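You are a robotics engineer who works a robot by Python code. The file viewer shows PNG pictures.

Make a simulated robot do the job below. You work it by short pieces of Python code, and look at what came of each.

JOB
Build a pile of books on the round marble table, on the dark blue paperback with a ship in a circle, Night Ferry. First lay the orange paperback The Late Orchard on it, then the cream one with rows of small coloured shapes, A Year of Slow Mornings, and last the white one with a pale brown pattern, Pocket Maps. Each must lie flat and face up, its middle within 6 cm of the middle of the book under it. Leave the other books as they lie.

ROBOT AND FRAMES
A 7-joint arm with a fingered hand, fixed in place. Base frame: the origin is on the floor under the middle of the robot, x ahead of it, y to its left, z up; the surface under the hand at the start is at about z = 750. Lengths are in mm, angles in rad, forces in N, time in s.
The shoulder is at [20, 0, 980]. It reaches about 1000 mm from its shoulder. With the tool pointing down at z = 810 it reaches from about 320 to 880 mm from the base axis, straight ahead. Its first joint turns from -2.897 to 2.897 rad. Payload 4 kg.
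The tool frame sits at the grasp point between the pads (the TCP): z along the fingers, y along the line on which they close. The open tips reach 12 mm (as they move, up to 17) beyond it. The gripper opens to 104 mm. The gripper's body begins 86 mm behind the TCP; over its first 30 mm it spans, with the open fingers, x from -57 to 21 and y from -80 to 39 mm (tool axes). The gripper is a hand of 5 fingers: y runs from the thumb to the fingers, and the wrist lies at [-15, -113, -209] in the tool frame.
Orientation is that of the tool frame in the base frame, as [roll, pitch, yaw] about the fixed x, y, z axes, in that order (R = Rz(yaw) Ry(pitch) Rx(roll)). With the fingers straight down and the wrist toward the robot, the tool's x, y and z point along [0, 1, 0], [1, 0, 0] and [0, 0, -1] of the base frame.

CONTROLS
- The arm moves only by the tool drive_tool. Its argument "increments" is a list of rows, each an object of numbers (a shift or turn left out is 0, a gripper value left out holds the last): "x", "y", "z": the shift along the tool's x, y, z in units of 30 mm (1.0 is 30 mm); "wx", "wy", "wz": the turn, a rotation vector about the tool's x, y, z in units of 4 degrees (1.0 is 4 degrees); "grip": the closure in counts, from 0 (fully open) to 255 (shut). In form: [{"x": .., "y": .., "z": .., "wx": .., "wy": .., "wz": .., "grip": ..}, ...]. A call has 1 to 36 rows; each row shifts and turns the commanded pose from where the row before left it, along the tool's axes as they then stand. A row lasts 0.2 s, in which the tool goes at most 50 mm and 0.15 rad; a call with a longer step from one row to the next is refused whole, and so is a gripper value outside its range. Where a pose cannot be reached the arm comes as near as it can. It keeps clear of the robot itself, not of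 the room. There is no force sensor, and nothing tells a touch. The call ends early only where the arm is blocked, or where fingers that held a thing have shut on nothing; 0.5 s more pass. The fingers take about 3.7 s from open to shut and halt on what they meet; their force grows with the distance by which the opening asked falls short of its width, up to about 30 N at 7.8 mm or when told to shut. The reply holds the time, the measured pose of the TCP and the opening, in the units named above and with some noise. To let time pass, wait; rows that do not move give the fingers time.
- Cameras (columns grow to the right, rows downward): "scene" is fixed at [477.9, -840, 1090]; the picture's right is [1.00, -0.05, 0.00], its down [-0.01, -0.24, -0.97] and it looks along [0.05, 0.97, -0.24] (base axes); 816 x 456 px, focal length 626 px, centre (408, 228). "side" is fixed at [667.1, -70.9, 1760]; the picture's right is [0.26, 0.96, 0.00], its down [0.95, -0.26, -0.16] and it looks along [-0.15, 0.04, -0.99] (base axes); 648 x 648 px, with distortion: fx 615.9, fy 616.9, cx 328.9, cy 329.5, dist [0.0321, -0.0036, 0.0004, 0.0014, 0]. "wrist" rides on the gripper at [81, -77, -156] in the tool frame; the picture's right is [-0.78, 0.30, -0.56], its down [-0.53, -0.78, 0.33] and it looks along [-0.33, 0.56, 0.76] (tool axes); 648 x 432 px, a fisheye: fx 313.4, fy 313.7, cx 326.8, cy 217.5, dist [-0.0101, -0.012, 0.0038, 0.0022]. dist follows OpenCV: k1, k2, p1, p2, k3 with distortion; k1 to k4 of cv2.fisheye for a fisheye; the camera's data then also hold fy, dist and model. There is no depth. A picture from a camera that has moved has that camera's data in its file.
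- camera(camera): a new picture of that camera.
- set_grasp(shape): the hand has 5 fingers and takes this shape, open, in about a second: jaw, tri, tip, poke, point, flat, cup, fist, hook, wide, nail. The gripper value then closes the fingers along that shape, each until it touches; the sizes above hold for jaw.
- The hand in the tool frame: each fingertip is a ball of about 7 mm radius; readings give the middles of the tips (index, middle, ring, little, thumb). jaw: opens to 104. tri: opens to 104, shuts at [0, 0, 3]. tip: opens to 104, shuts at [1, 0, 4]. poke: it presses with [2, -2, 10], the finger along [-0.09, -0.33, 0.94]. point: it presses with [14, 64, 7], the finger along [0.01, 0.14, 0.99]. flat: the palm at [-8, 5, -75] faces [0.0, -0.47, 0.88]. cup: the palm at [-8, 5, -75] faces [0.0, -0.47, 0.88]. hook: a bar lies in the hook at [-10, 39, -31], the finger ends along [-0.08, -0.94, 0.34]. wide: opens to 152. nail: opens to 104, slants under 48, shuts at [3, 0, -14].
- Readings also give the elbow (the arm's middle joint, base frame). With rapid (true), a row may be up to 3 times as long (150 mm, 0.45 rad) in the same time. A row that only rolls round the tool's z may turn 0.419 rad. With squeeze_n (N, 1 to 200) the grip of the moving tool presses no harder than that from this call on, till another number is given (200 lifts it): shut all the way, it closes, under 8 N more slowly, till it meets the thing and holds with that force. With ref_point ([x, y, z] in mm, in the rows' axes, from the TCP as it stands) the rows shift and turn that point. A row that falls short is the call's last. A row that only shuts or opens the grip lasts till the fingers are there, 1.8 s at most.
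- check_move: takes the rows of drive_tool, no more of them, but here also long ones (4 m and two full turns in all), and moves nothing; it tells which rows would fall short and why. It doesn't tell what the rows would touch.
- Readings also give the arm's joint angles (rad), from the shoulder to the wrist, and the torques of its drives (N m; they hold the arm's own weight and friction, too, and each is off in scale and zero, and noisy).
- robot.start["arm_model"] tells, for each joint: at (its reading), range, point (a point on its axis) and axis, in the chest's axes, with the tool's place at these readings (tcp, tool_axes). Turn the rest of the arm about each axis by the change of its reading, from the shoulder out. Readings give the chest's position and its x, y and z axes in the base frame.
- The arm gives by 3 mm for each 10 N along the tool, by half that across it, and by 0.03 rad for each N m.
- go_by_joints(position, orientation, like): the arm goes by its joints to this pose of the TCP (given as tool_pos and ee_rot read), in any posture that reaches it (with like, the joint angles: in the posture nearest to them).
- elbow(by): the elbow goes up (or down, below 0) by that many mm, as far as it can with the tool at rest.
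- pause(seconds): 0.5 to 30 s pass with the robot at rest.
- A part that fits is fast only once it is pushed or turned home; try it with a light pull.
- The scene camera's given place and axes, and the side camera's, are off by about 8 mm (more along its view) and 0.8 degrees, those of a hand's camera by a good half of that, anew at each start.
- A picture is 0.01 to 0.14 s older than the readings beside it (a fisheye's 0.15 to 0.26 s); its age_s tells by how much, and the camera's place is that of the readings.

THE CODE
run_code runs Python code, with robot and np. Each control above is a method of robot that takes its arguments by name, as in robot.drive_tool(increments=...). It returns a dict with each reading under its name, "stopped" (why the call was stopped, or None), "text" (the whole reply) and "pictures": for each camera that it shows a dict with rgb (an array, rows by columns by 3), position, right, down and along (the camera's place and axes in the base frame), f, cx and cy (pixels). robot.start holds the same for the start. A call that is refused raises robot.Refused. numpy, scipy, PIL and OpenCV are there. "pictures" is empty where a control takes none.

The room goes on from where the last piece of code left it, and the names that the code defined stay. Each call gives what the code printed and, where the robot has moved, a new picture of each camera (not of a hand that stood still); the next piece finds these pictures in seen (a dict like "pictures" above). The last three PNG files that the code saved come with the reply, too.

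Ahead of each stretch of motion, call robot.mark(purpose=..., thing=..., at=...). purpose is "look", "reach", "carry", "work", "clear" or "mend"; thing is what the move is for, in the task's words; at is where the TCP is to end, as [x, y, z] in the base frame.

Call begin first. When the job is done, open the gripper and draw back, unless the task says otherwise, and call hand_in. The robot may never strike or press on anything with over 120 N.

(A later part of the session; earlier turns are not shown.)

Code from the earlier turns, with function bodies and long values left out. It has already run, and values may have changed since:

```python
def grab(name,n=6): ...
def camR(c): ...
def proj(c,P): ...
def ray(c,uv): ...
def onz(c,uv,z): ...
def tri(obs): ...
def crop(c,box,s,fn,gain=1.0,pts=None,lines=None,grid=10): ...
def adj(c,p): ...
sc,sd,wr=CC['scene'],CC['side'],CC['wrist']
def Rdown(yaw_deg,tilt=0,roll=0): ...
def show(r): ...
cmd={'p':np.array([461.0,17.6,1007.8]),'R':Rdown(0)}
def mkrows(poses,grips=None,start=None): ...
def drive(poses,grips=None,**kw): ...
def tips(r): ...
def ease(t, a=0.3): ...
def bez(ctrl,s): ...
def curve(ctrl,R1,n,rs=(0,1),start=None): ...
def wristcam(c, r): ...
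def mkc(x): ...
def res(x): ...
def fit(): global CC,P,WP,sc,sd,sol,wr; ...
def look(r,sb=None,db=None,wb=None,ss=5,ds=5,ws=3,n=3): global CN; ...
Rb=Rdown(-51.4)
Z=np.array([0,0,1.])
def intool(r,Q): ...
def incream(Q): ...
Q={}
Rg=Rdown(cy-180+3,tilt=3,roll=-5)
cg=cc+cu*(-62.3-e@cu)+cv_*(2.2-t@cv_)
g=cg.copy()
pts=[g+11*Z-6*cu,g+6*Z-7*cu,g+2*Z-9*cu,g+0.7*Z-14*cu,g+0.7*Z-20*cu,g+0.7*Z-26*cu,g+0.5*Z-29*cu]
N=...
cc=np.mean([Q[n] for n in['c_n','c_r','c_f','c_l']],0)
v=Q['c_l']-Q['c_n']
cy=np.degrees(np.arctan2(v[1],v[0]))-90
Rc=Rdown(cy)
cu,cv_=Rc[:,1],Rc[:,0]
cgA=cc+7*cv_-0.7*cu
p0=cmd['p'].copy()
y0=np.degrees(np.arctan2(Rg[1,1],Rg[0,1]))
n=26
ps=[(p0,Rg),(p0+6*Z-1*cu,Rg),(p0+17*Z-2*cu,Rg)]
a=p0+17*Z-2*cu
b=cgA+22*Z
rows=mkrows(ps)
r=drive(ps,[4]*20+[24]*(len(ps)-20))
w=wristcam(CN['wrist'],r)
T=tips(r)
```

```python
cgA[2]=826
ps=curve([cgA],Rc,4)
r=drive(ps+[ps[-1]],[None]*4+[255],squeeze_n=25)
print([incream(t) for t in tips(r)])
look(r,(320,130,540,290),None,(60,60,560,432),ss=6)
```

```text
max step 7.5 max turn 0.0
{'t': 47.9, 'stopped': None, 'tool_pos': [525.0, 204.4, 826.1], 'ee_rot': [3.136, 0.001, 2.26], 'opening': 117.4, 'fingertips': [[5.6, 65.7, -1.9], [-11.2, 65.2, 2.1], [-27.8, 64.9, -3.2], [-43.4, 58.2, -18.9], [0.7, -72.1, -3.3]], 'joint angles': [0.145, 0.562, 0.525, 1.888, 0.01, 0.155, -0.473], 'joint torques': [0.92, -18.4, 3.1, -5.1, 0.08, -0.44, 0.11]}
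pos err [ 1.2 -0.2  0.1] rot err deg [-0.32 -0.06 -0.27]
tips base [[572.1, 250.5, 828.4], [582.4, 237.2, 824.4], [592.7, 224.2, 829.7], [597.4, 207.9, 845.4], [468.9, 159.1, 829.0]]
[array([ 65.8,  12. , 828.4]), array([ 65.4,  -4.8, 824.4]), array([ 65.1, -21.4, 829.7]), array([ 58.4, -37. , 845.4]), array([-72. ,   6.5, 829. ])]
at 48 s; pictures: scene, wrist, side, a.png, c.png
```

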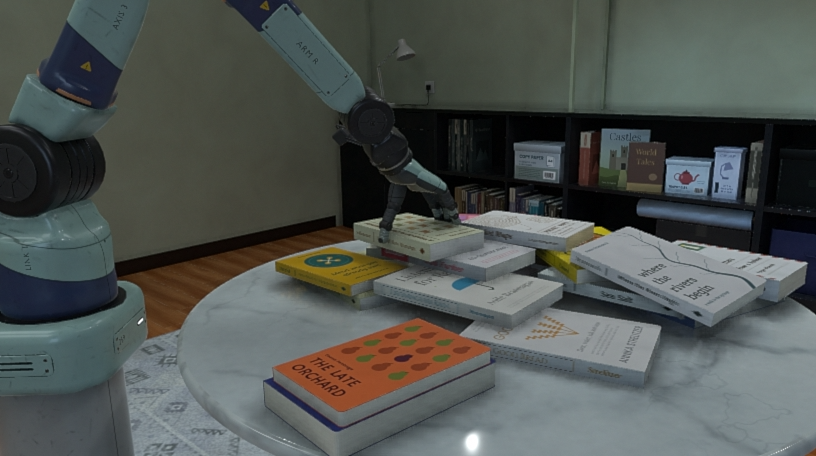

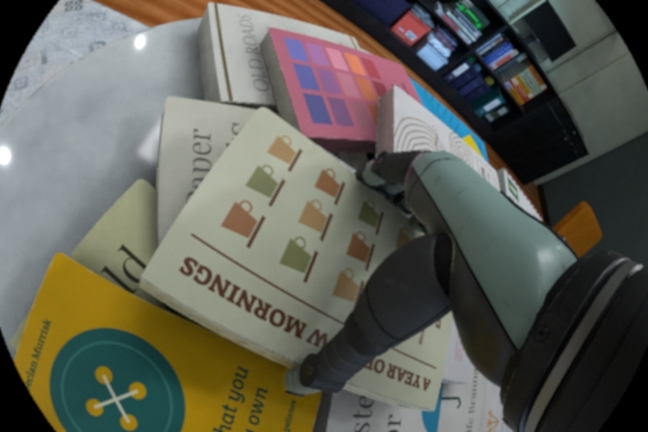

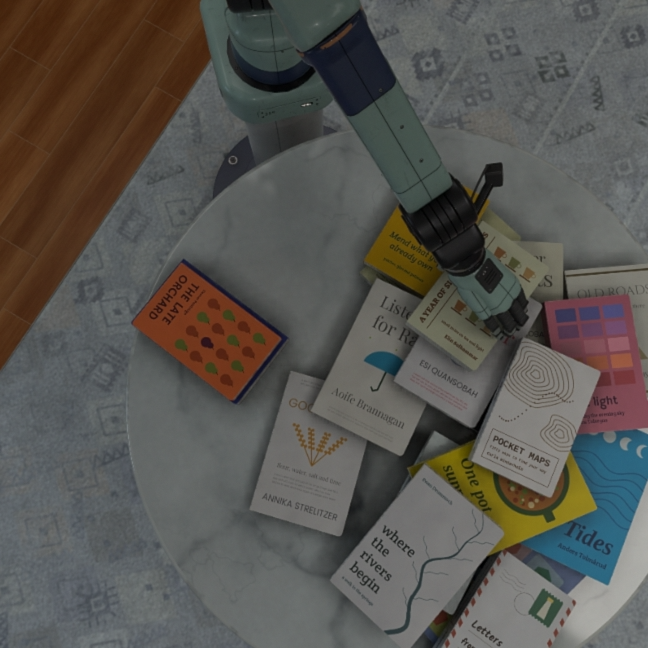

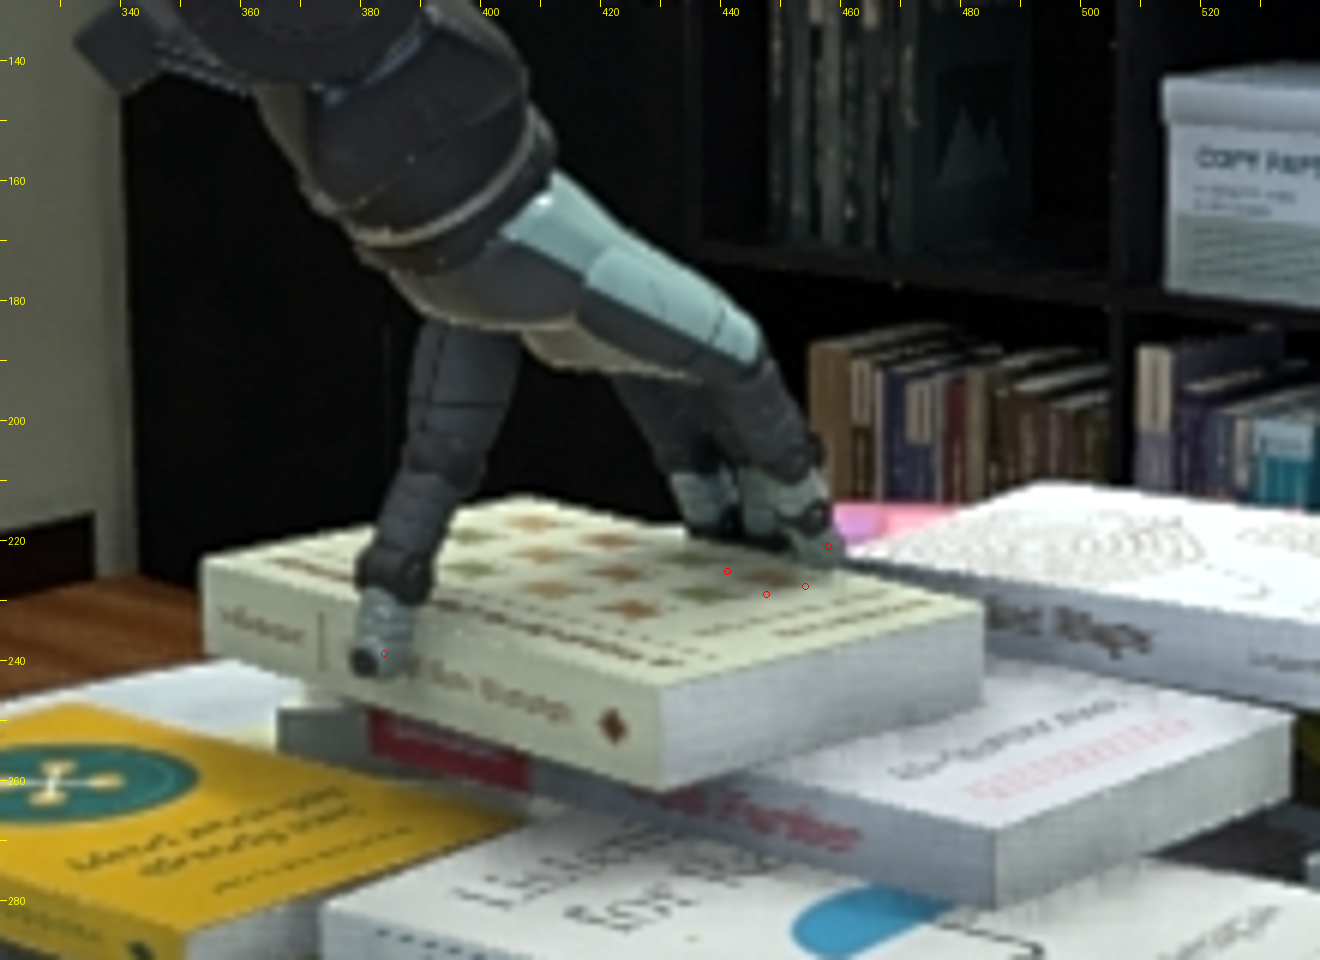

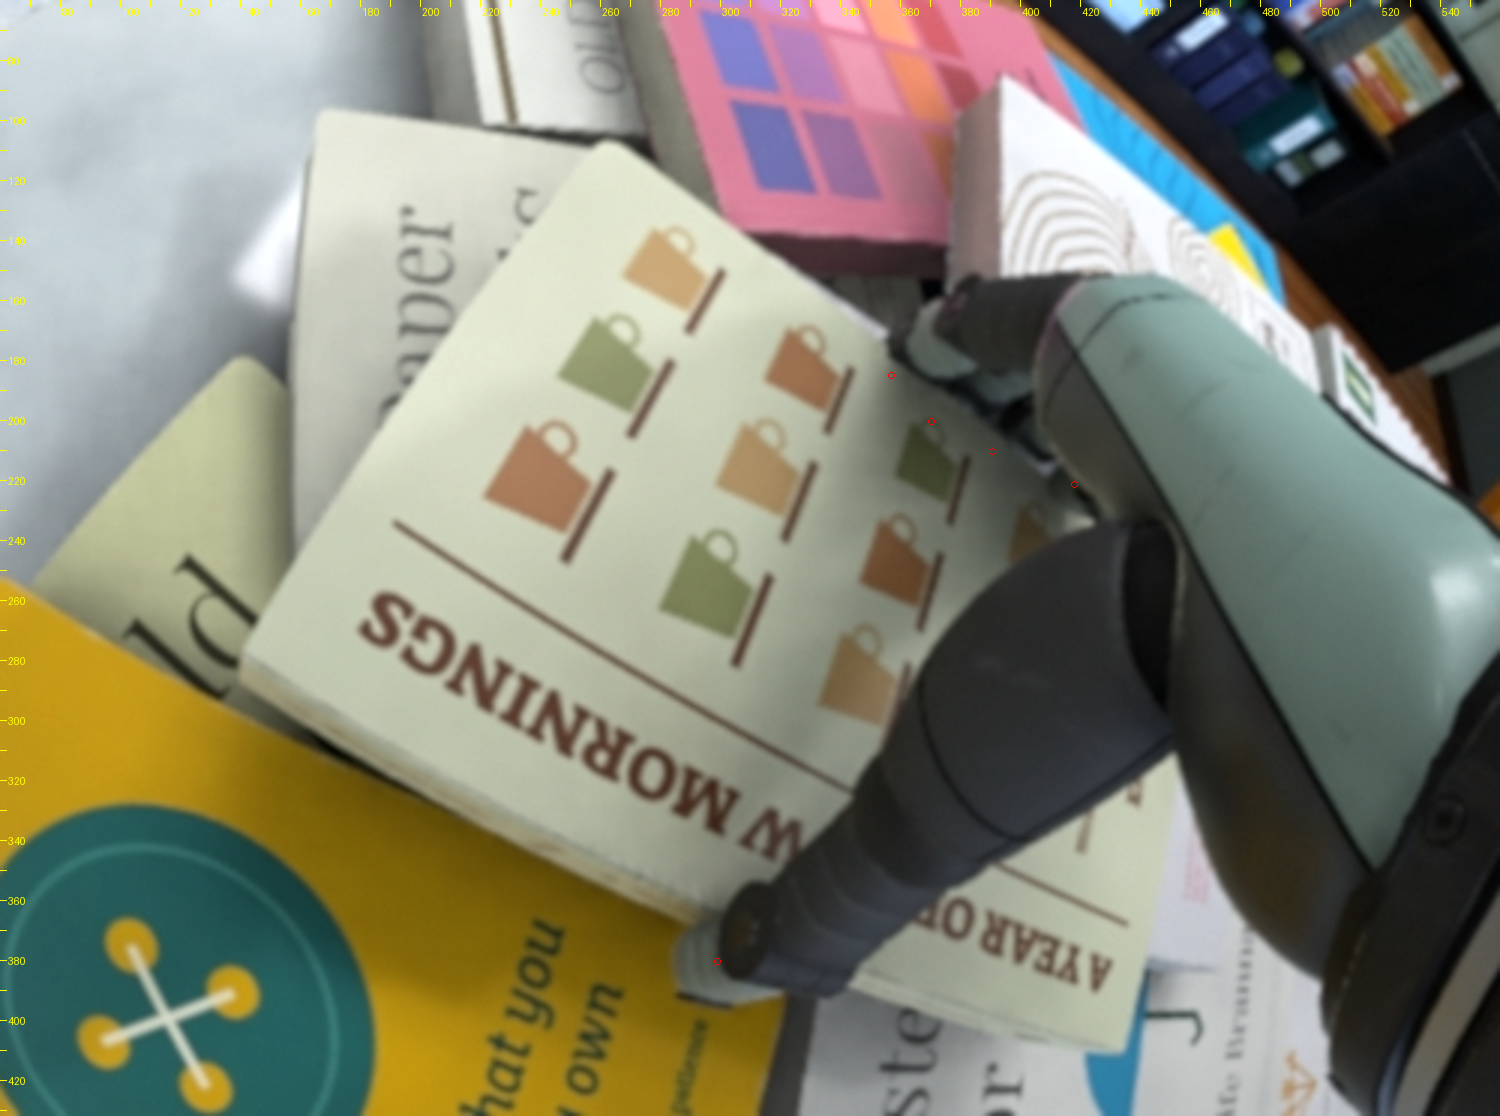

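```python
robot.mark(purpose='carry',thing='the cream paperback A Year of Slow Mornings',at=[476,-220,810])
g=cgA.copy()
pts=[g+2*Z,g+5*Z,g+9*Z-0.5*cu,g+13*Z-1*cu,g+16*Z-2*cu]
r=drive([(p,Rc) for p in pts])
look(r,(320,130,540,290),(380,190,620,420),(60,60,560,432),ss=6,ds=4)
```

```text
{'t': 49.5, 'stopped': None, 'tool_pos': [522.5, 200.6, 839.5], 'ee_rot': [3.139, 0.0, 2.255], 'opening': 117.4, 'fingertips': [[5.8, 67.0, -2.3], [-11.2, 65.2, 2.1], [-26.8, 64.6, -2.0], [-43.1, 55.1, -19.5], [0.8, -70.6, -4.0]], 'joint angles': [0.159, 0.529, 0.536, 1.89, 0.019, 0.187, -0.468], 'joint torques': [1.15, -24.1, 3.79, -9.7, 0.07, -1.28, 0.07]}
pos err [ 0.2 -2.7 -2.5] rot err deg [-0.15 -0.    0.02]
tips base [[570.7, 247.4, 842.0], [580.1, 233.1, 837.6], [589.5, 220.7, 841.7], [592.4, 202.0, 859.1], [467.3, 156.6, 843.3]]
at 50 s; pictures: scene, wrist, side, a.png, b.png, c.png
```

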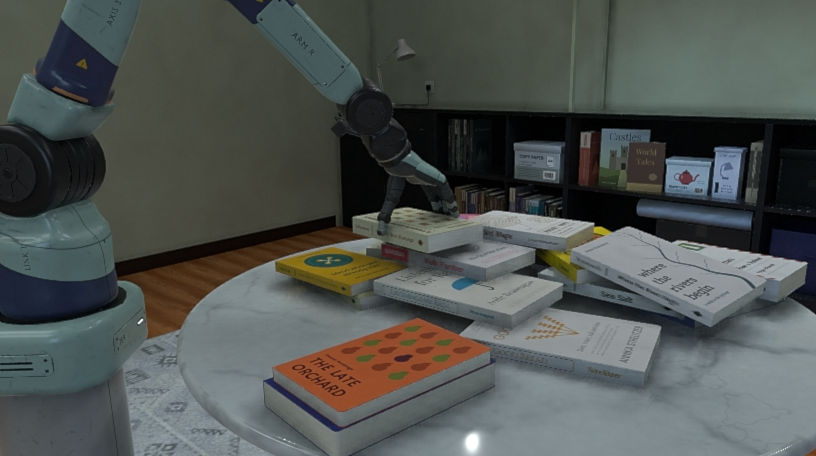

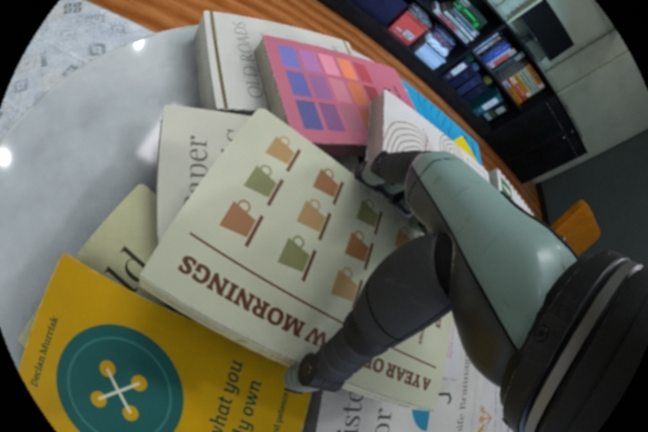

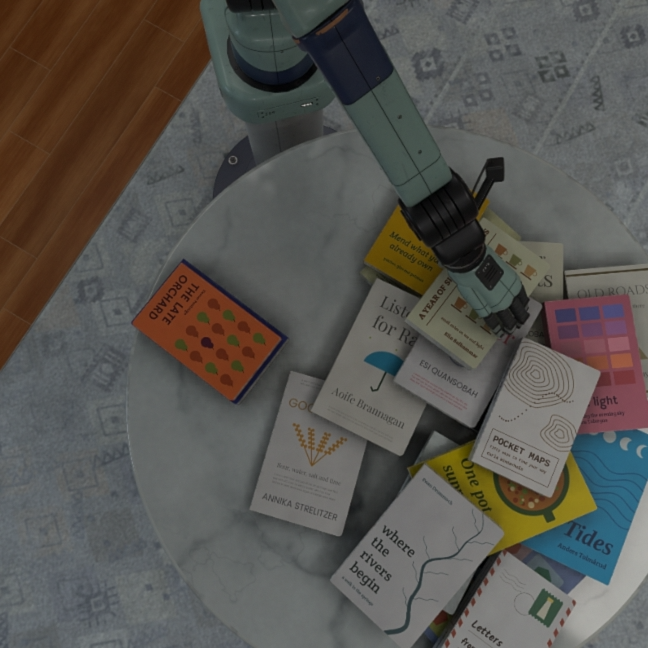

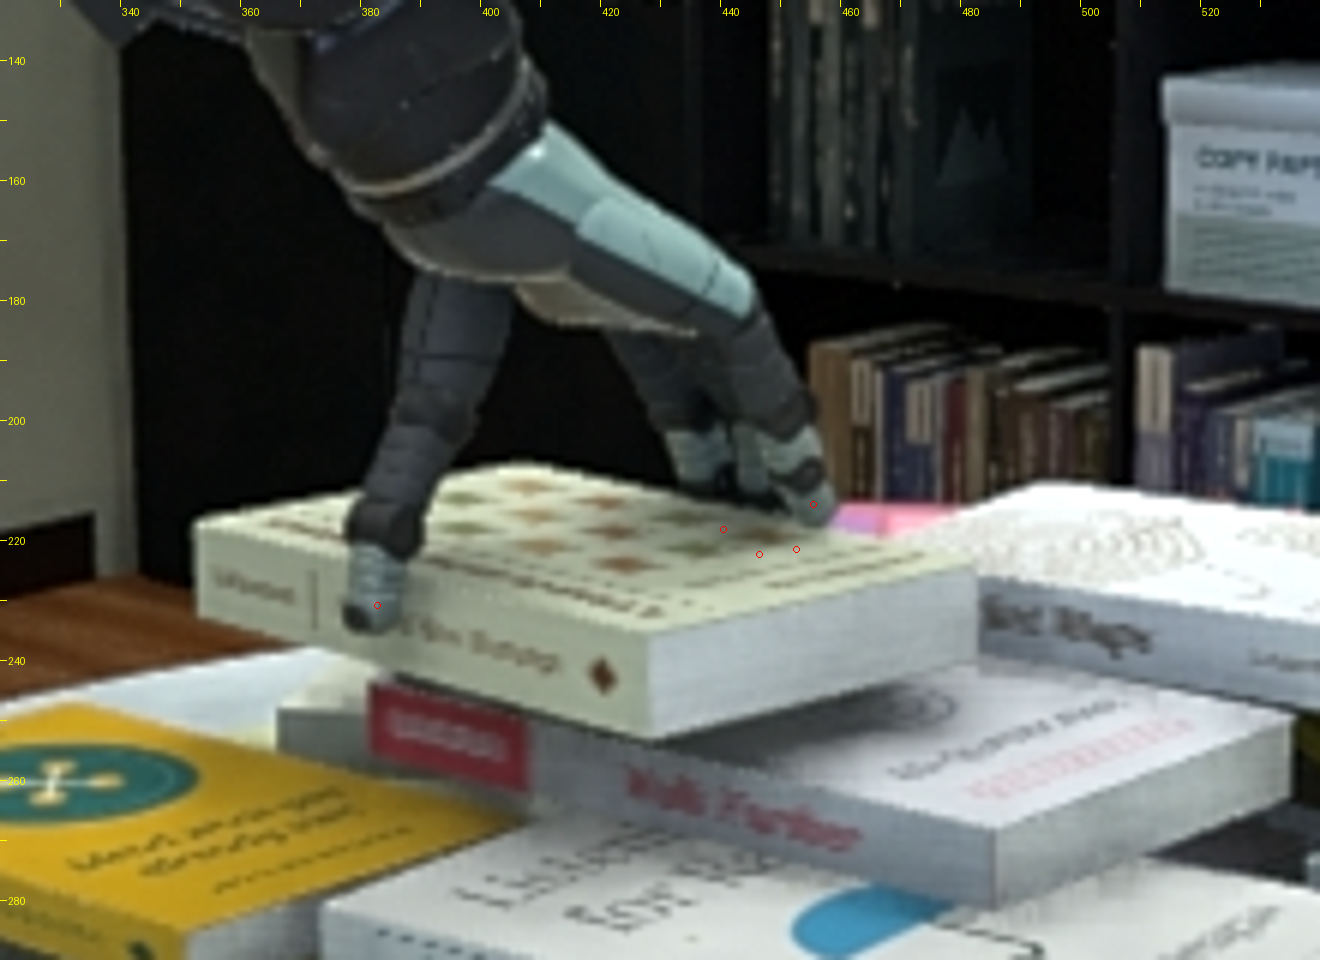

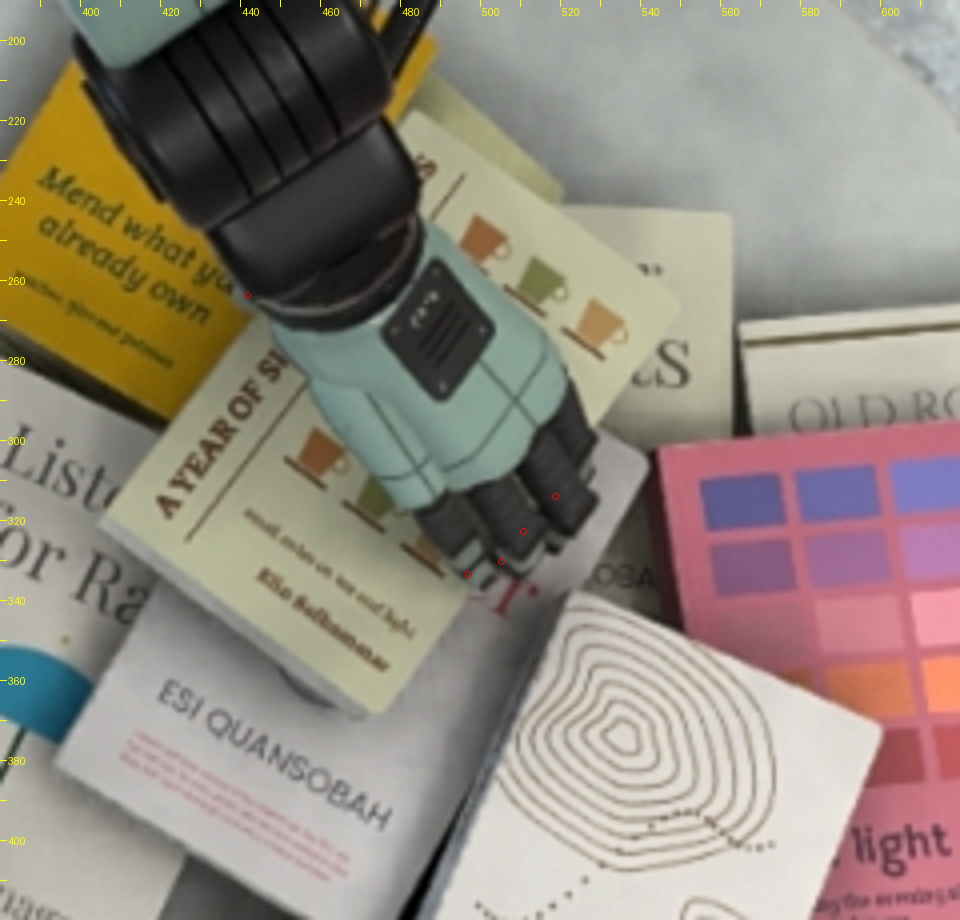

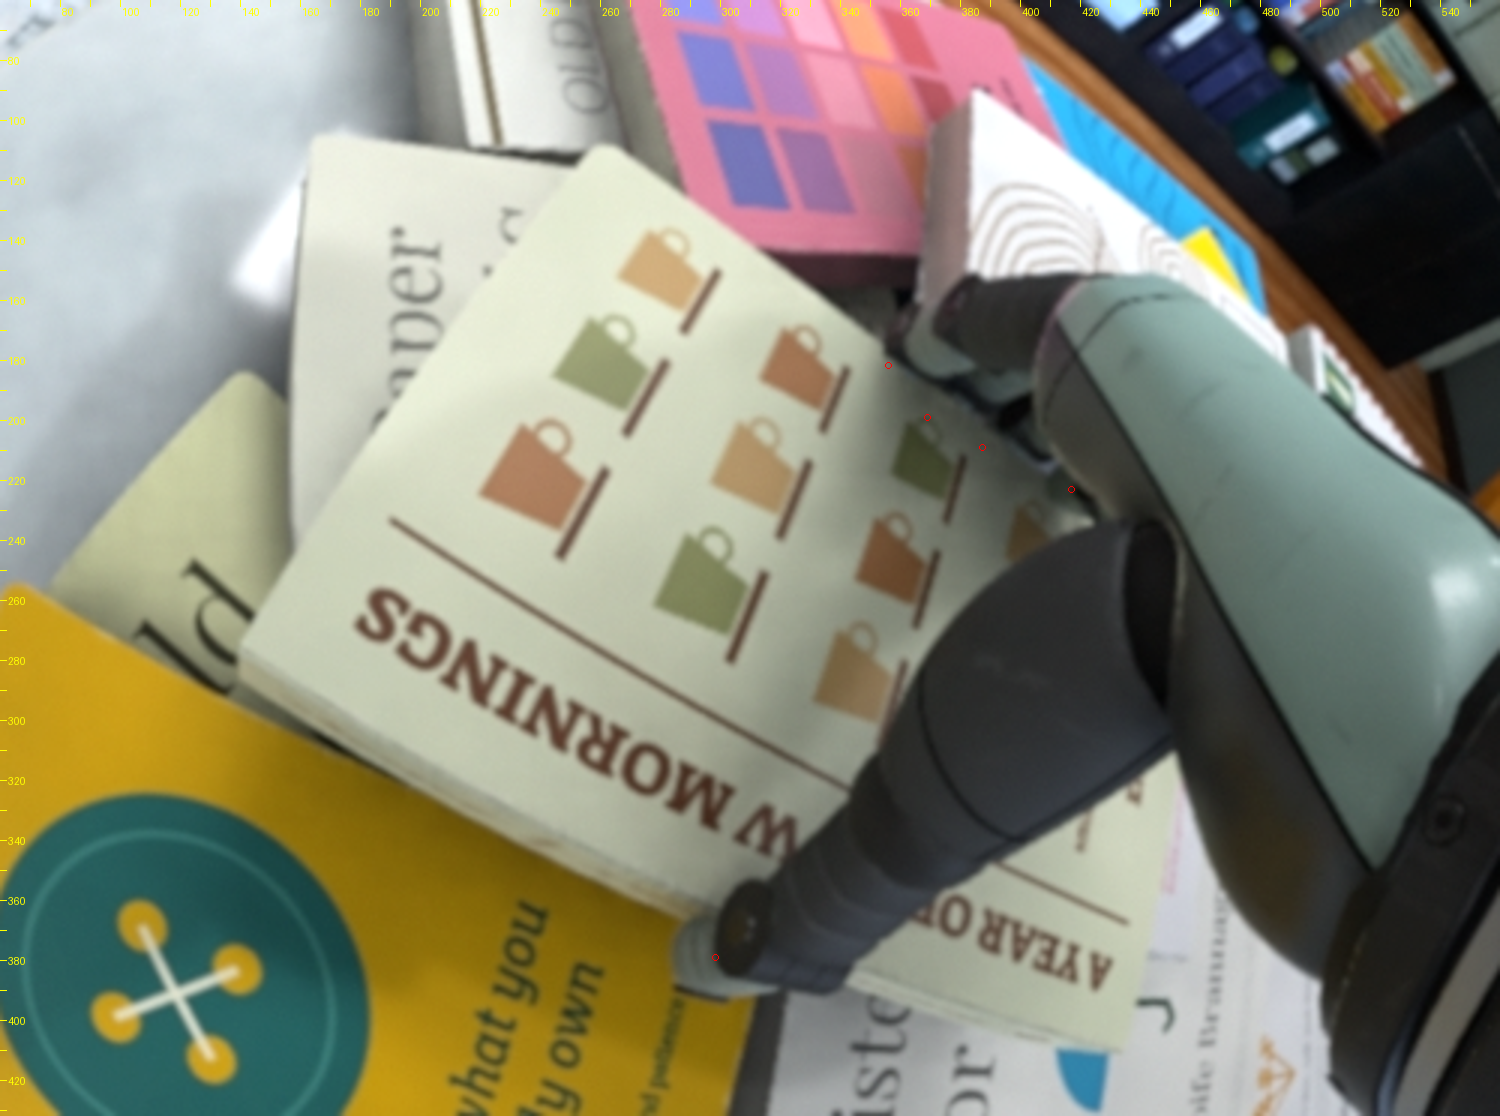

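```python
for n,o in {'c_l':[(sc,(352.4,217.2)),(sd,(484,217))],'c_n':[(sc,(428.4,235.6)),(sd,(405,320))],'c_r':[(sc,(483.5,223)),(sd,(474.3,370.5))]}.items():
    q,e=tri(o); print(n,intool(r,q).round(1),e)
o1=tri([(sc,(271.8,366.6)),(sd,(181,262.5))])[0]; o2=tri([(sc,(491,348)),(sd,(234,402))])[0]; print(o1,o2,(o1+o2)/2)
oc2=np.array([469.6,-220.9,795.5])
cp=oc2+5.5*Rb[:,0]+2*Rb[:,1]+[0,0,14.5]
Rp=Rdown(-51.2,roll=1.2)
ps=curve([cmd['p']+[-5,-10,70],np.array([490,0,880]),cp+[0,0,90],cp+[0,0,8]],Rp,20,rs=(0.14,0.84))
ps+=[(cp+[0,0,3.5],Rp),(cp,Rp)]
print(np.array([p for p,_ in ps]).round())
print(robot.check_move(increments=mkrows(ps))['text'])
```

```text
c_l [ 97.5 -60.9 -10.1] [array([-0.1,  0. ]), array([0. , 0.1])]
c_n [-105.1  -66.2  -14.6] [array([0.6, 0.1]), array([-0.1, -0.6])]
c_r [-105.6   58.7  -13.5] [array([0.8, 0.1]), array([-0.1, -1. ])]
[ 350.54387378 -237.24032462  797.14382779] [ 587.40485316 -204.45006201  795.98371822] [ 468.97436347 -220.84519331  796.563773  ]
max step 33.4 max turn 0.141
[[ 522.  203.  845.]
 [ 521.  200.  852.]
 [ 519.  191.  863.]
 [ 517.  174.  872.]
 [ 513.  151.  879.]
 [ 509.  121.  884.]
 [ 505.   88.  887.]
 [ 501.   54.  888.]
 [ 497.   21.  888.]
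 [ 494.  -12.  887.]
 [ 490.  -45.  885.]
 [ 487.  -78.  882.]
 [ 484. -111.  878.]
 [ 481. -144.  872.]
 [ 479. -173.  864.]
 [ 477. -196.  853.]
 [ 476. -211.  841.]
 [ 475. -217.  829.]
 [ 475. -219.  821.]
 [ 475. -219.  818.]
 [ 475. -219.  814.]
 [ 475. -219.  810.]]
every row is in reach
fingertips at the last pose, as now bent (base frame): [[522.0, -268.0, 810.0], [507.0, -277.0, 806.0], [495.0, -287.0, 809.0], [476.0, -290.0, 826.0], [431.0, -164.0, 812.0]]
at 50 s; pictures: scene, wrist, side
```

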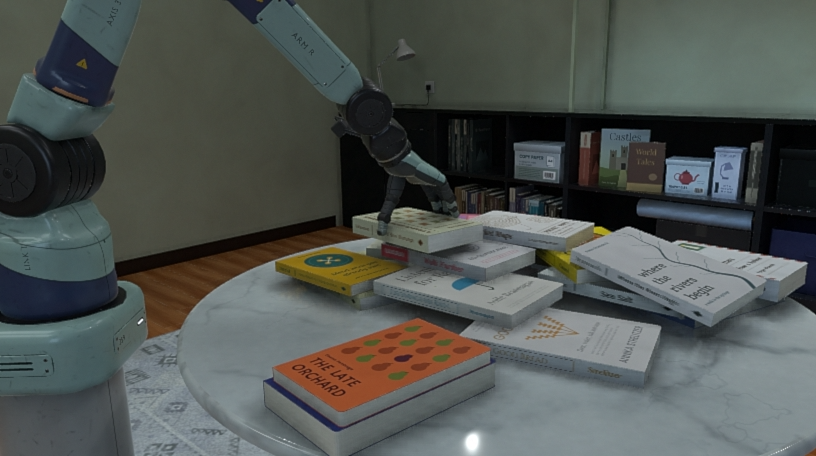

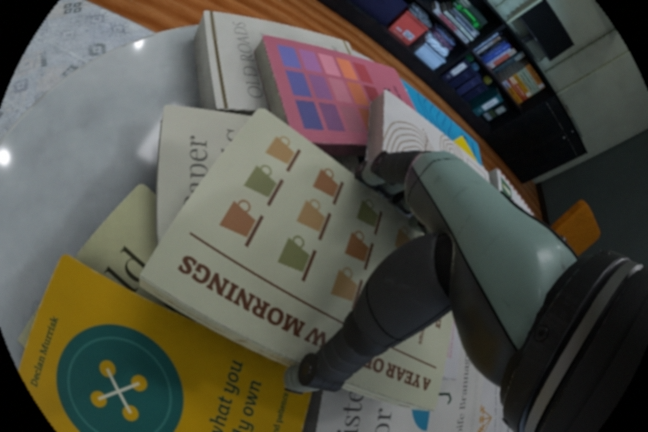

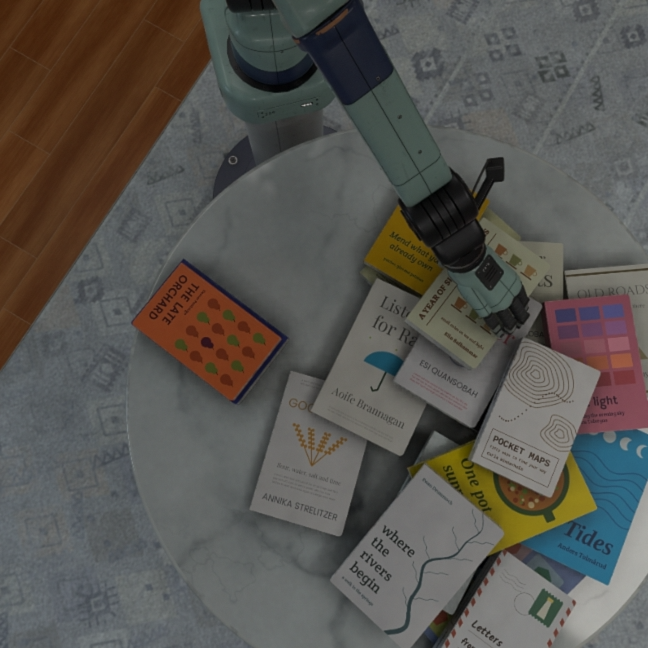

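```python
Rp=Rdown(-50.6,roll=1.2)
ps=curve([cmd['p']+[-5,-10,70],np.array([490,0,880]),cp+[0,0,90],cp+[0,0,8]],Rp,21,rs=(0.13,0.85))
ps+=[(cp+[0,0,3.5],Rp),(cp,Rp)]
r=drive(ps)
look(r,(240,200,530,456),(100,200,340,440),None,ss=4,ds=4)
crop(CN['side'],(400,270,648,540),4,'c.png',1.7)
```

```text
max step 31.8 max turn 0.13
{'t': 54.4, 'stopped': None, 'tool_pos': [476.0, -220.7, 810.9], 'ee_rot': [3.131, -0.026, 0.689], 'opening': 114.8, 'fingertips': [[5.5, 66.0, -0.6], [-10.9, 63.9, 2.9], [-26.9, 63.0, -1.0], [-42.8, 56.5, -19.2], [0.6, -72.2, -4.5]], 'joint angles': [-0.162, 0.536, -0.635, 2.046, -0.162, 0.07, 0.738], 'joint torques': [1.35, -17.1, -2.5, -6.42, 0.0, -0.6, 0.09]}
pos err [ 0.9 -1.7  0.9] rot err deg [-0.61  0.29 -0.08]
tips base [[522.2, -268.2, 812.3], [508.3, -276.9, 808.4], [495.3, -286.4, 811.9], [478.4, -291.7, 829.6], [430.5, -164.6, 814.6]]
at 54 s; pictures: scene, wrist, side, a.png, b.png, c.png
```

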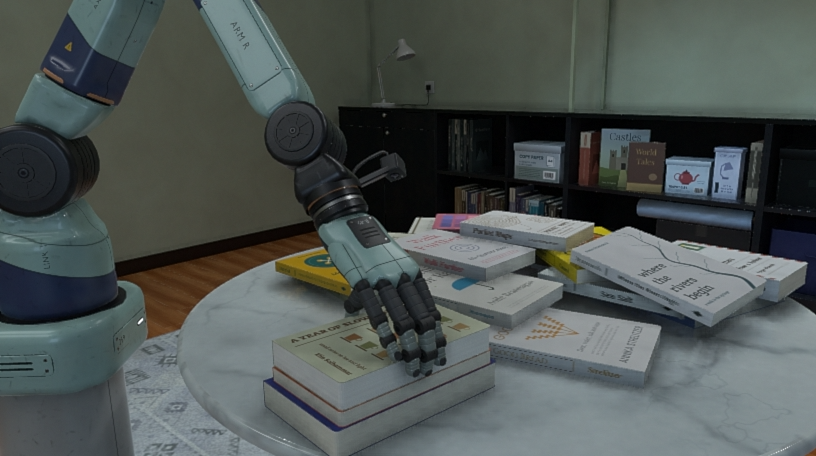

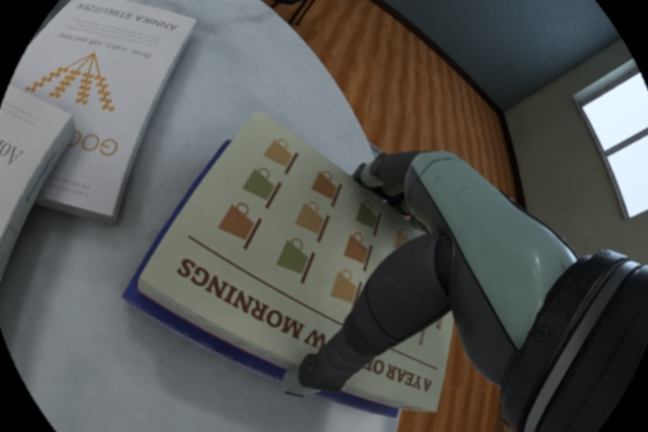

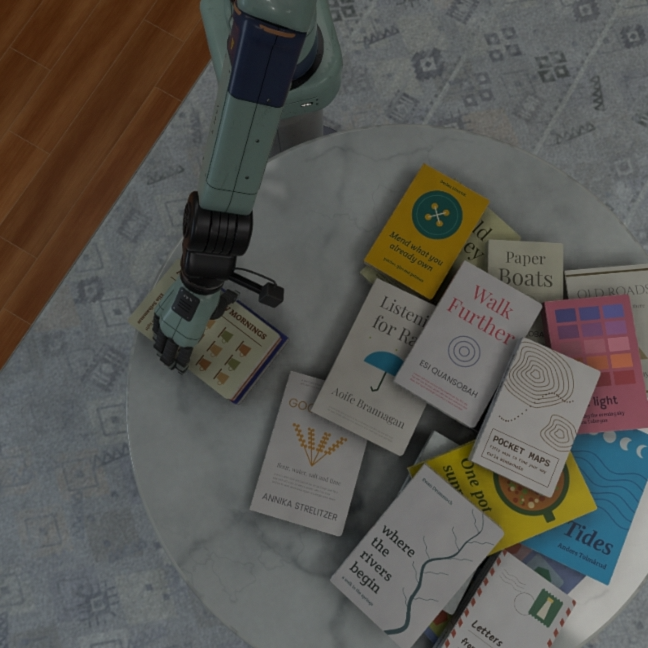

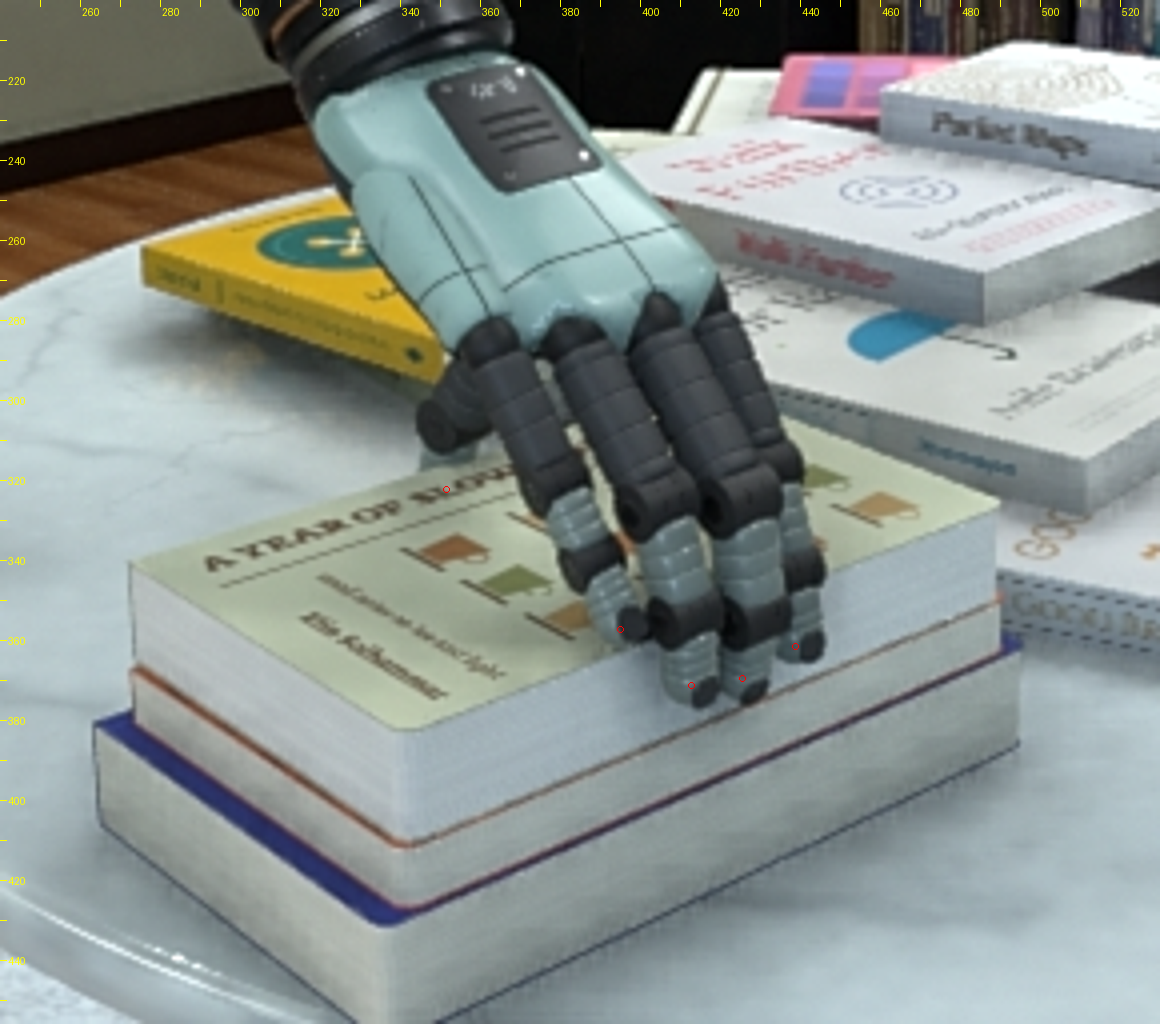

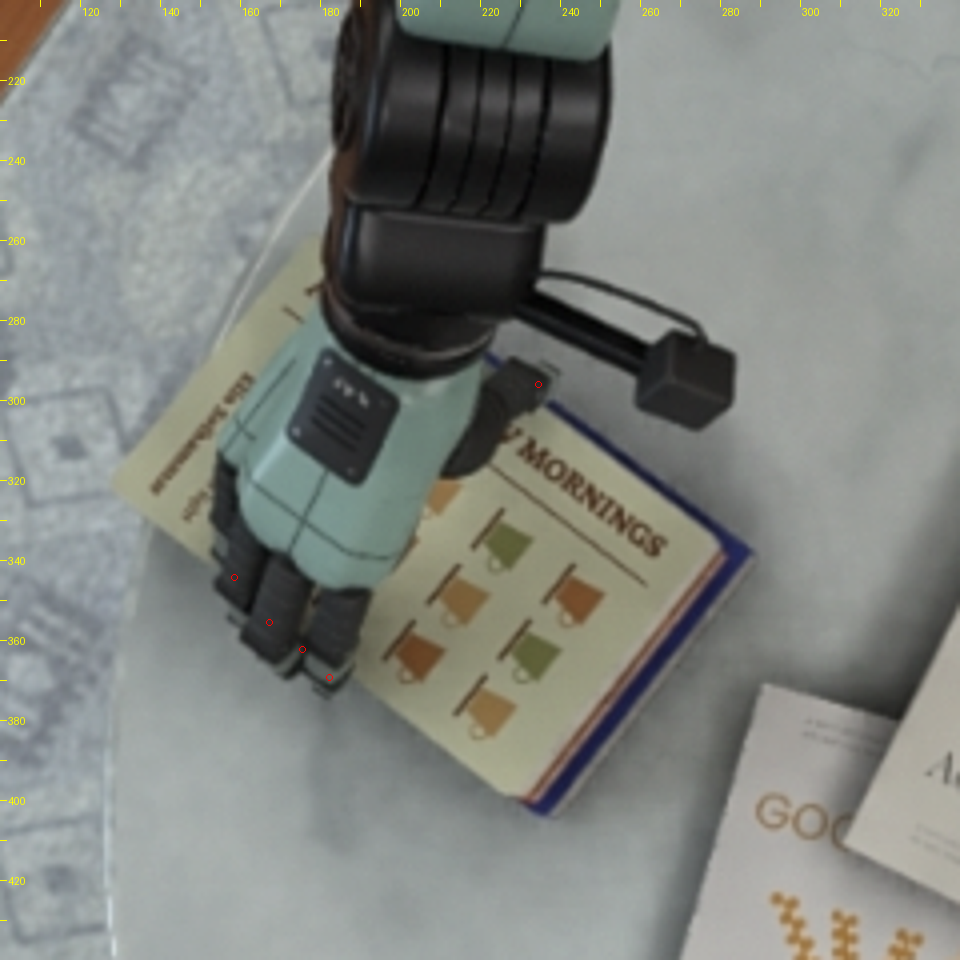

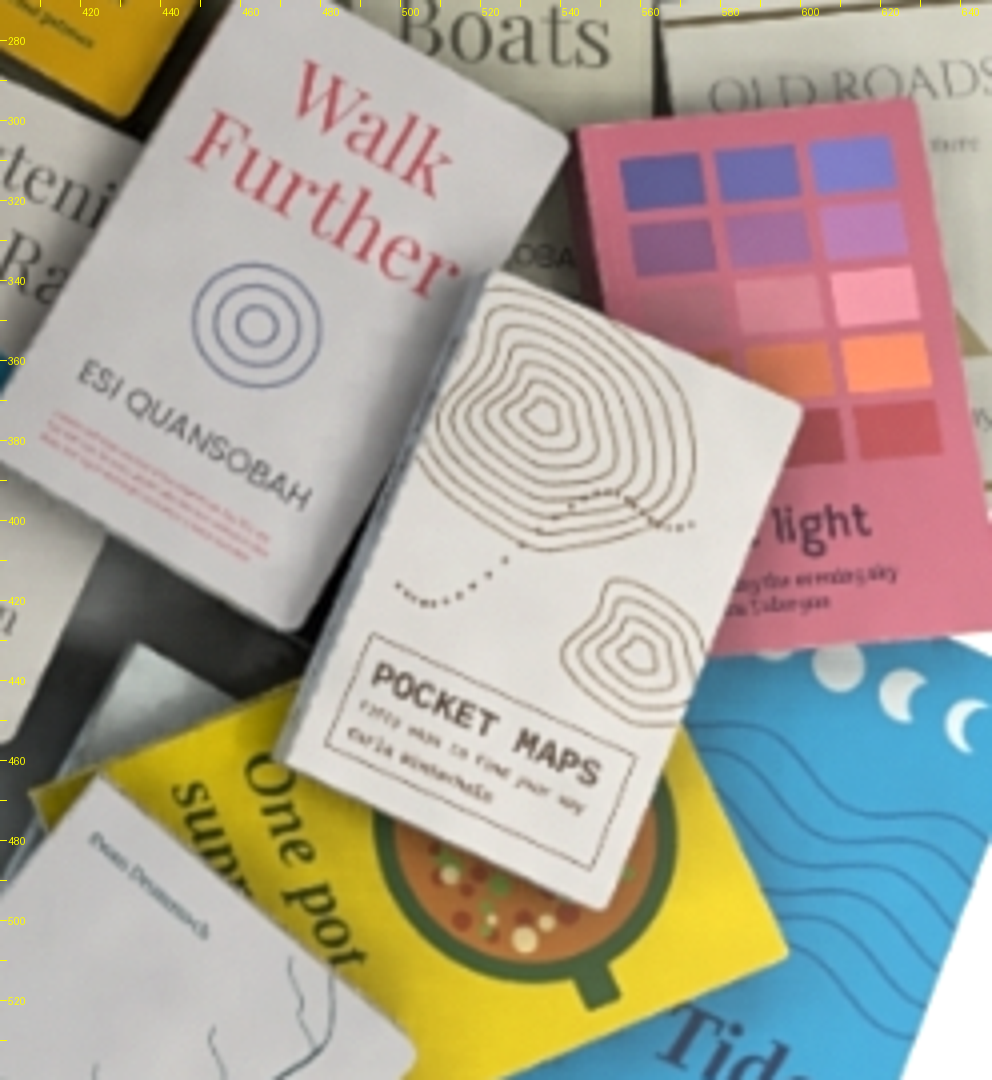

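```python
pc=np.mean([Q[n] for n in['p_n','p_r','p_f','p_l']],0); v=Q['p_l']+Q['p_f']-Q['p_n']-Q['p_r']; py=np.degrees(np.arctan2(v[1],v[0]))-90
Rk=Rdown(py); pu,pv=Rk[:,1],Rk[:,0]; print(pc,py)
def inp(q): d=np.array(q)-pc; return np.array([d@pu,d@pv,q[2]]).round(1)
pg=pc+7*pv-0.7*pu; pg[2]=822.3
p0=cmd['p'].copy()
ps=curve([p0+[0,0,150],np.array([600,0,930]),pg+[0,0,130],pg+[0,0,21]],Rk,21,rs=(0.15,0.9))
t=robot.check_move(increments=mkrows(ps+[(pg,Rk)]))['text']; print(t); assert t.startswith('every row')
robot.mark(purpose='clear',thing='the cream paperback A Year of Slow Mornings',at=[float(v) for v in p0.round()])
r=drive([(p0,cmd['R'])],[18])
assert r['opening']>135
robot.mark(purpose='reach',thing='the white paperback Pocket Maps',at=[float(v) for v in pg.round()])
r=drive(ps,[18]*12+[24]*9)
print([inp(t) for t in tips(r)])
look(r,(420,120,640,290),(420,280,648,520),None,ss=6,ds=4)
w=wristcam(CN['wrist'],r); T=tips(r)
crop(CN['wrist'],(60,60,560,432),3,'c.png',1.3,pts=np.r_[proj(w,T),proj(w,[Q[n] for n in('p_l','p_f','p_n','p_r')])])
```

```text
[722.30887676 229.3991314  834.84620073] 50.588933173191464
max step 41.2 max turn 0.14
every row is in reach
fingertips at the last pose, as now bent (base frame): [[755.0, 287.0, 822.0], [767.0, 275.0, 818.0], [778.0, 264.0, 822.0], [787.0, 249.0, 840.0], [671.0, 178.0, 826.0]]
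{'t': 55.7, 'stopped': None, 'tool_pos': [474.0, -220.3, 809.0], 'ee_rot': [3.139, -0.022, 0.69], 'opening': 141.5, 'fingertips': [[6.5, 78.5, -9.5], [-11.4, 77.4, -8.2], [-27.1, 78.9, -13.1], [-43.3, 71.5, -29.7], [-0.2, -80.1, -9.7]], 'joint angles': [-0.148, 0.538, -0.623, 2.046, -0.161, 0.072, 0.735], 'joint torques': [1.35, -19.92, -3.24, -6.79, -0.1, -0.74, 0.02]}
pos err [-1.1 -1.3 -1. ] rot err deg [-0.15  0.06 -0.13]
tips base [[528.8, -276.8, 818.8], [514.3, -287.4, 817.1], [503.1, -298.6, 821.7], [485.6, -303.4, 837.9], [422.7, -158.8, 818.5]]
{'t': 60.3, 'stopped': None, 'tool_pos': [717.3, 231.7, 841.8], 'ee_rot': [3.137, 0.008, 2.452], 'opening': 138.7, 'fingertips': [[5.5, 76.2, -8.5], [-10.9, 76.3, -6.8], [-27.1, 77.0, -11.4], [-44.6, 71.2, -30.8], [1.0, -77.3, -8.9]], 'joint angles': [0.028, 0.972, 0.475, 1.072, 0.038, 0.639, -0.756], 'joint torques': [1.23, -32.92, 4.64, -8.85, 0.31, -0.84, -0.01]}
pos err [ 0.8 -1.6 -1.5] rot err deg [-0.26 -0.46  0.1 ]
tips base [[761.5, 294.0, 850.6], [774.2, 283.6, 849.0], [787.1, 273.9, 853.8], [796.7, 258.3, 873.3], [667.3, 172.7, 850.3]]
[array([ 74.8,  10.8, 850.6]), array([ 74.8,  -5.6, 849. ]), array([ 75.5, -21.8, 853.8]), array([ 69.6, -39.1, 873.3]), array([-78.7,   6.5, 850.3])]
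at 60 s; pictures: scene, wrist, side, a.png, b.png, c.png
```

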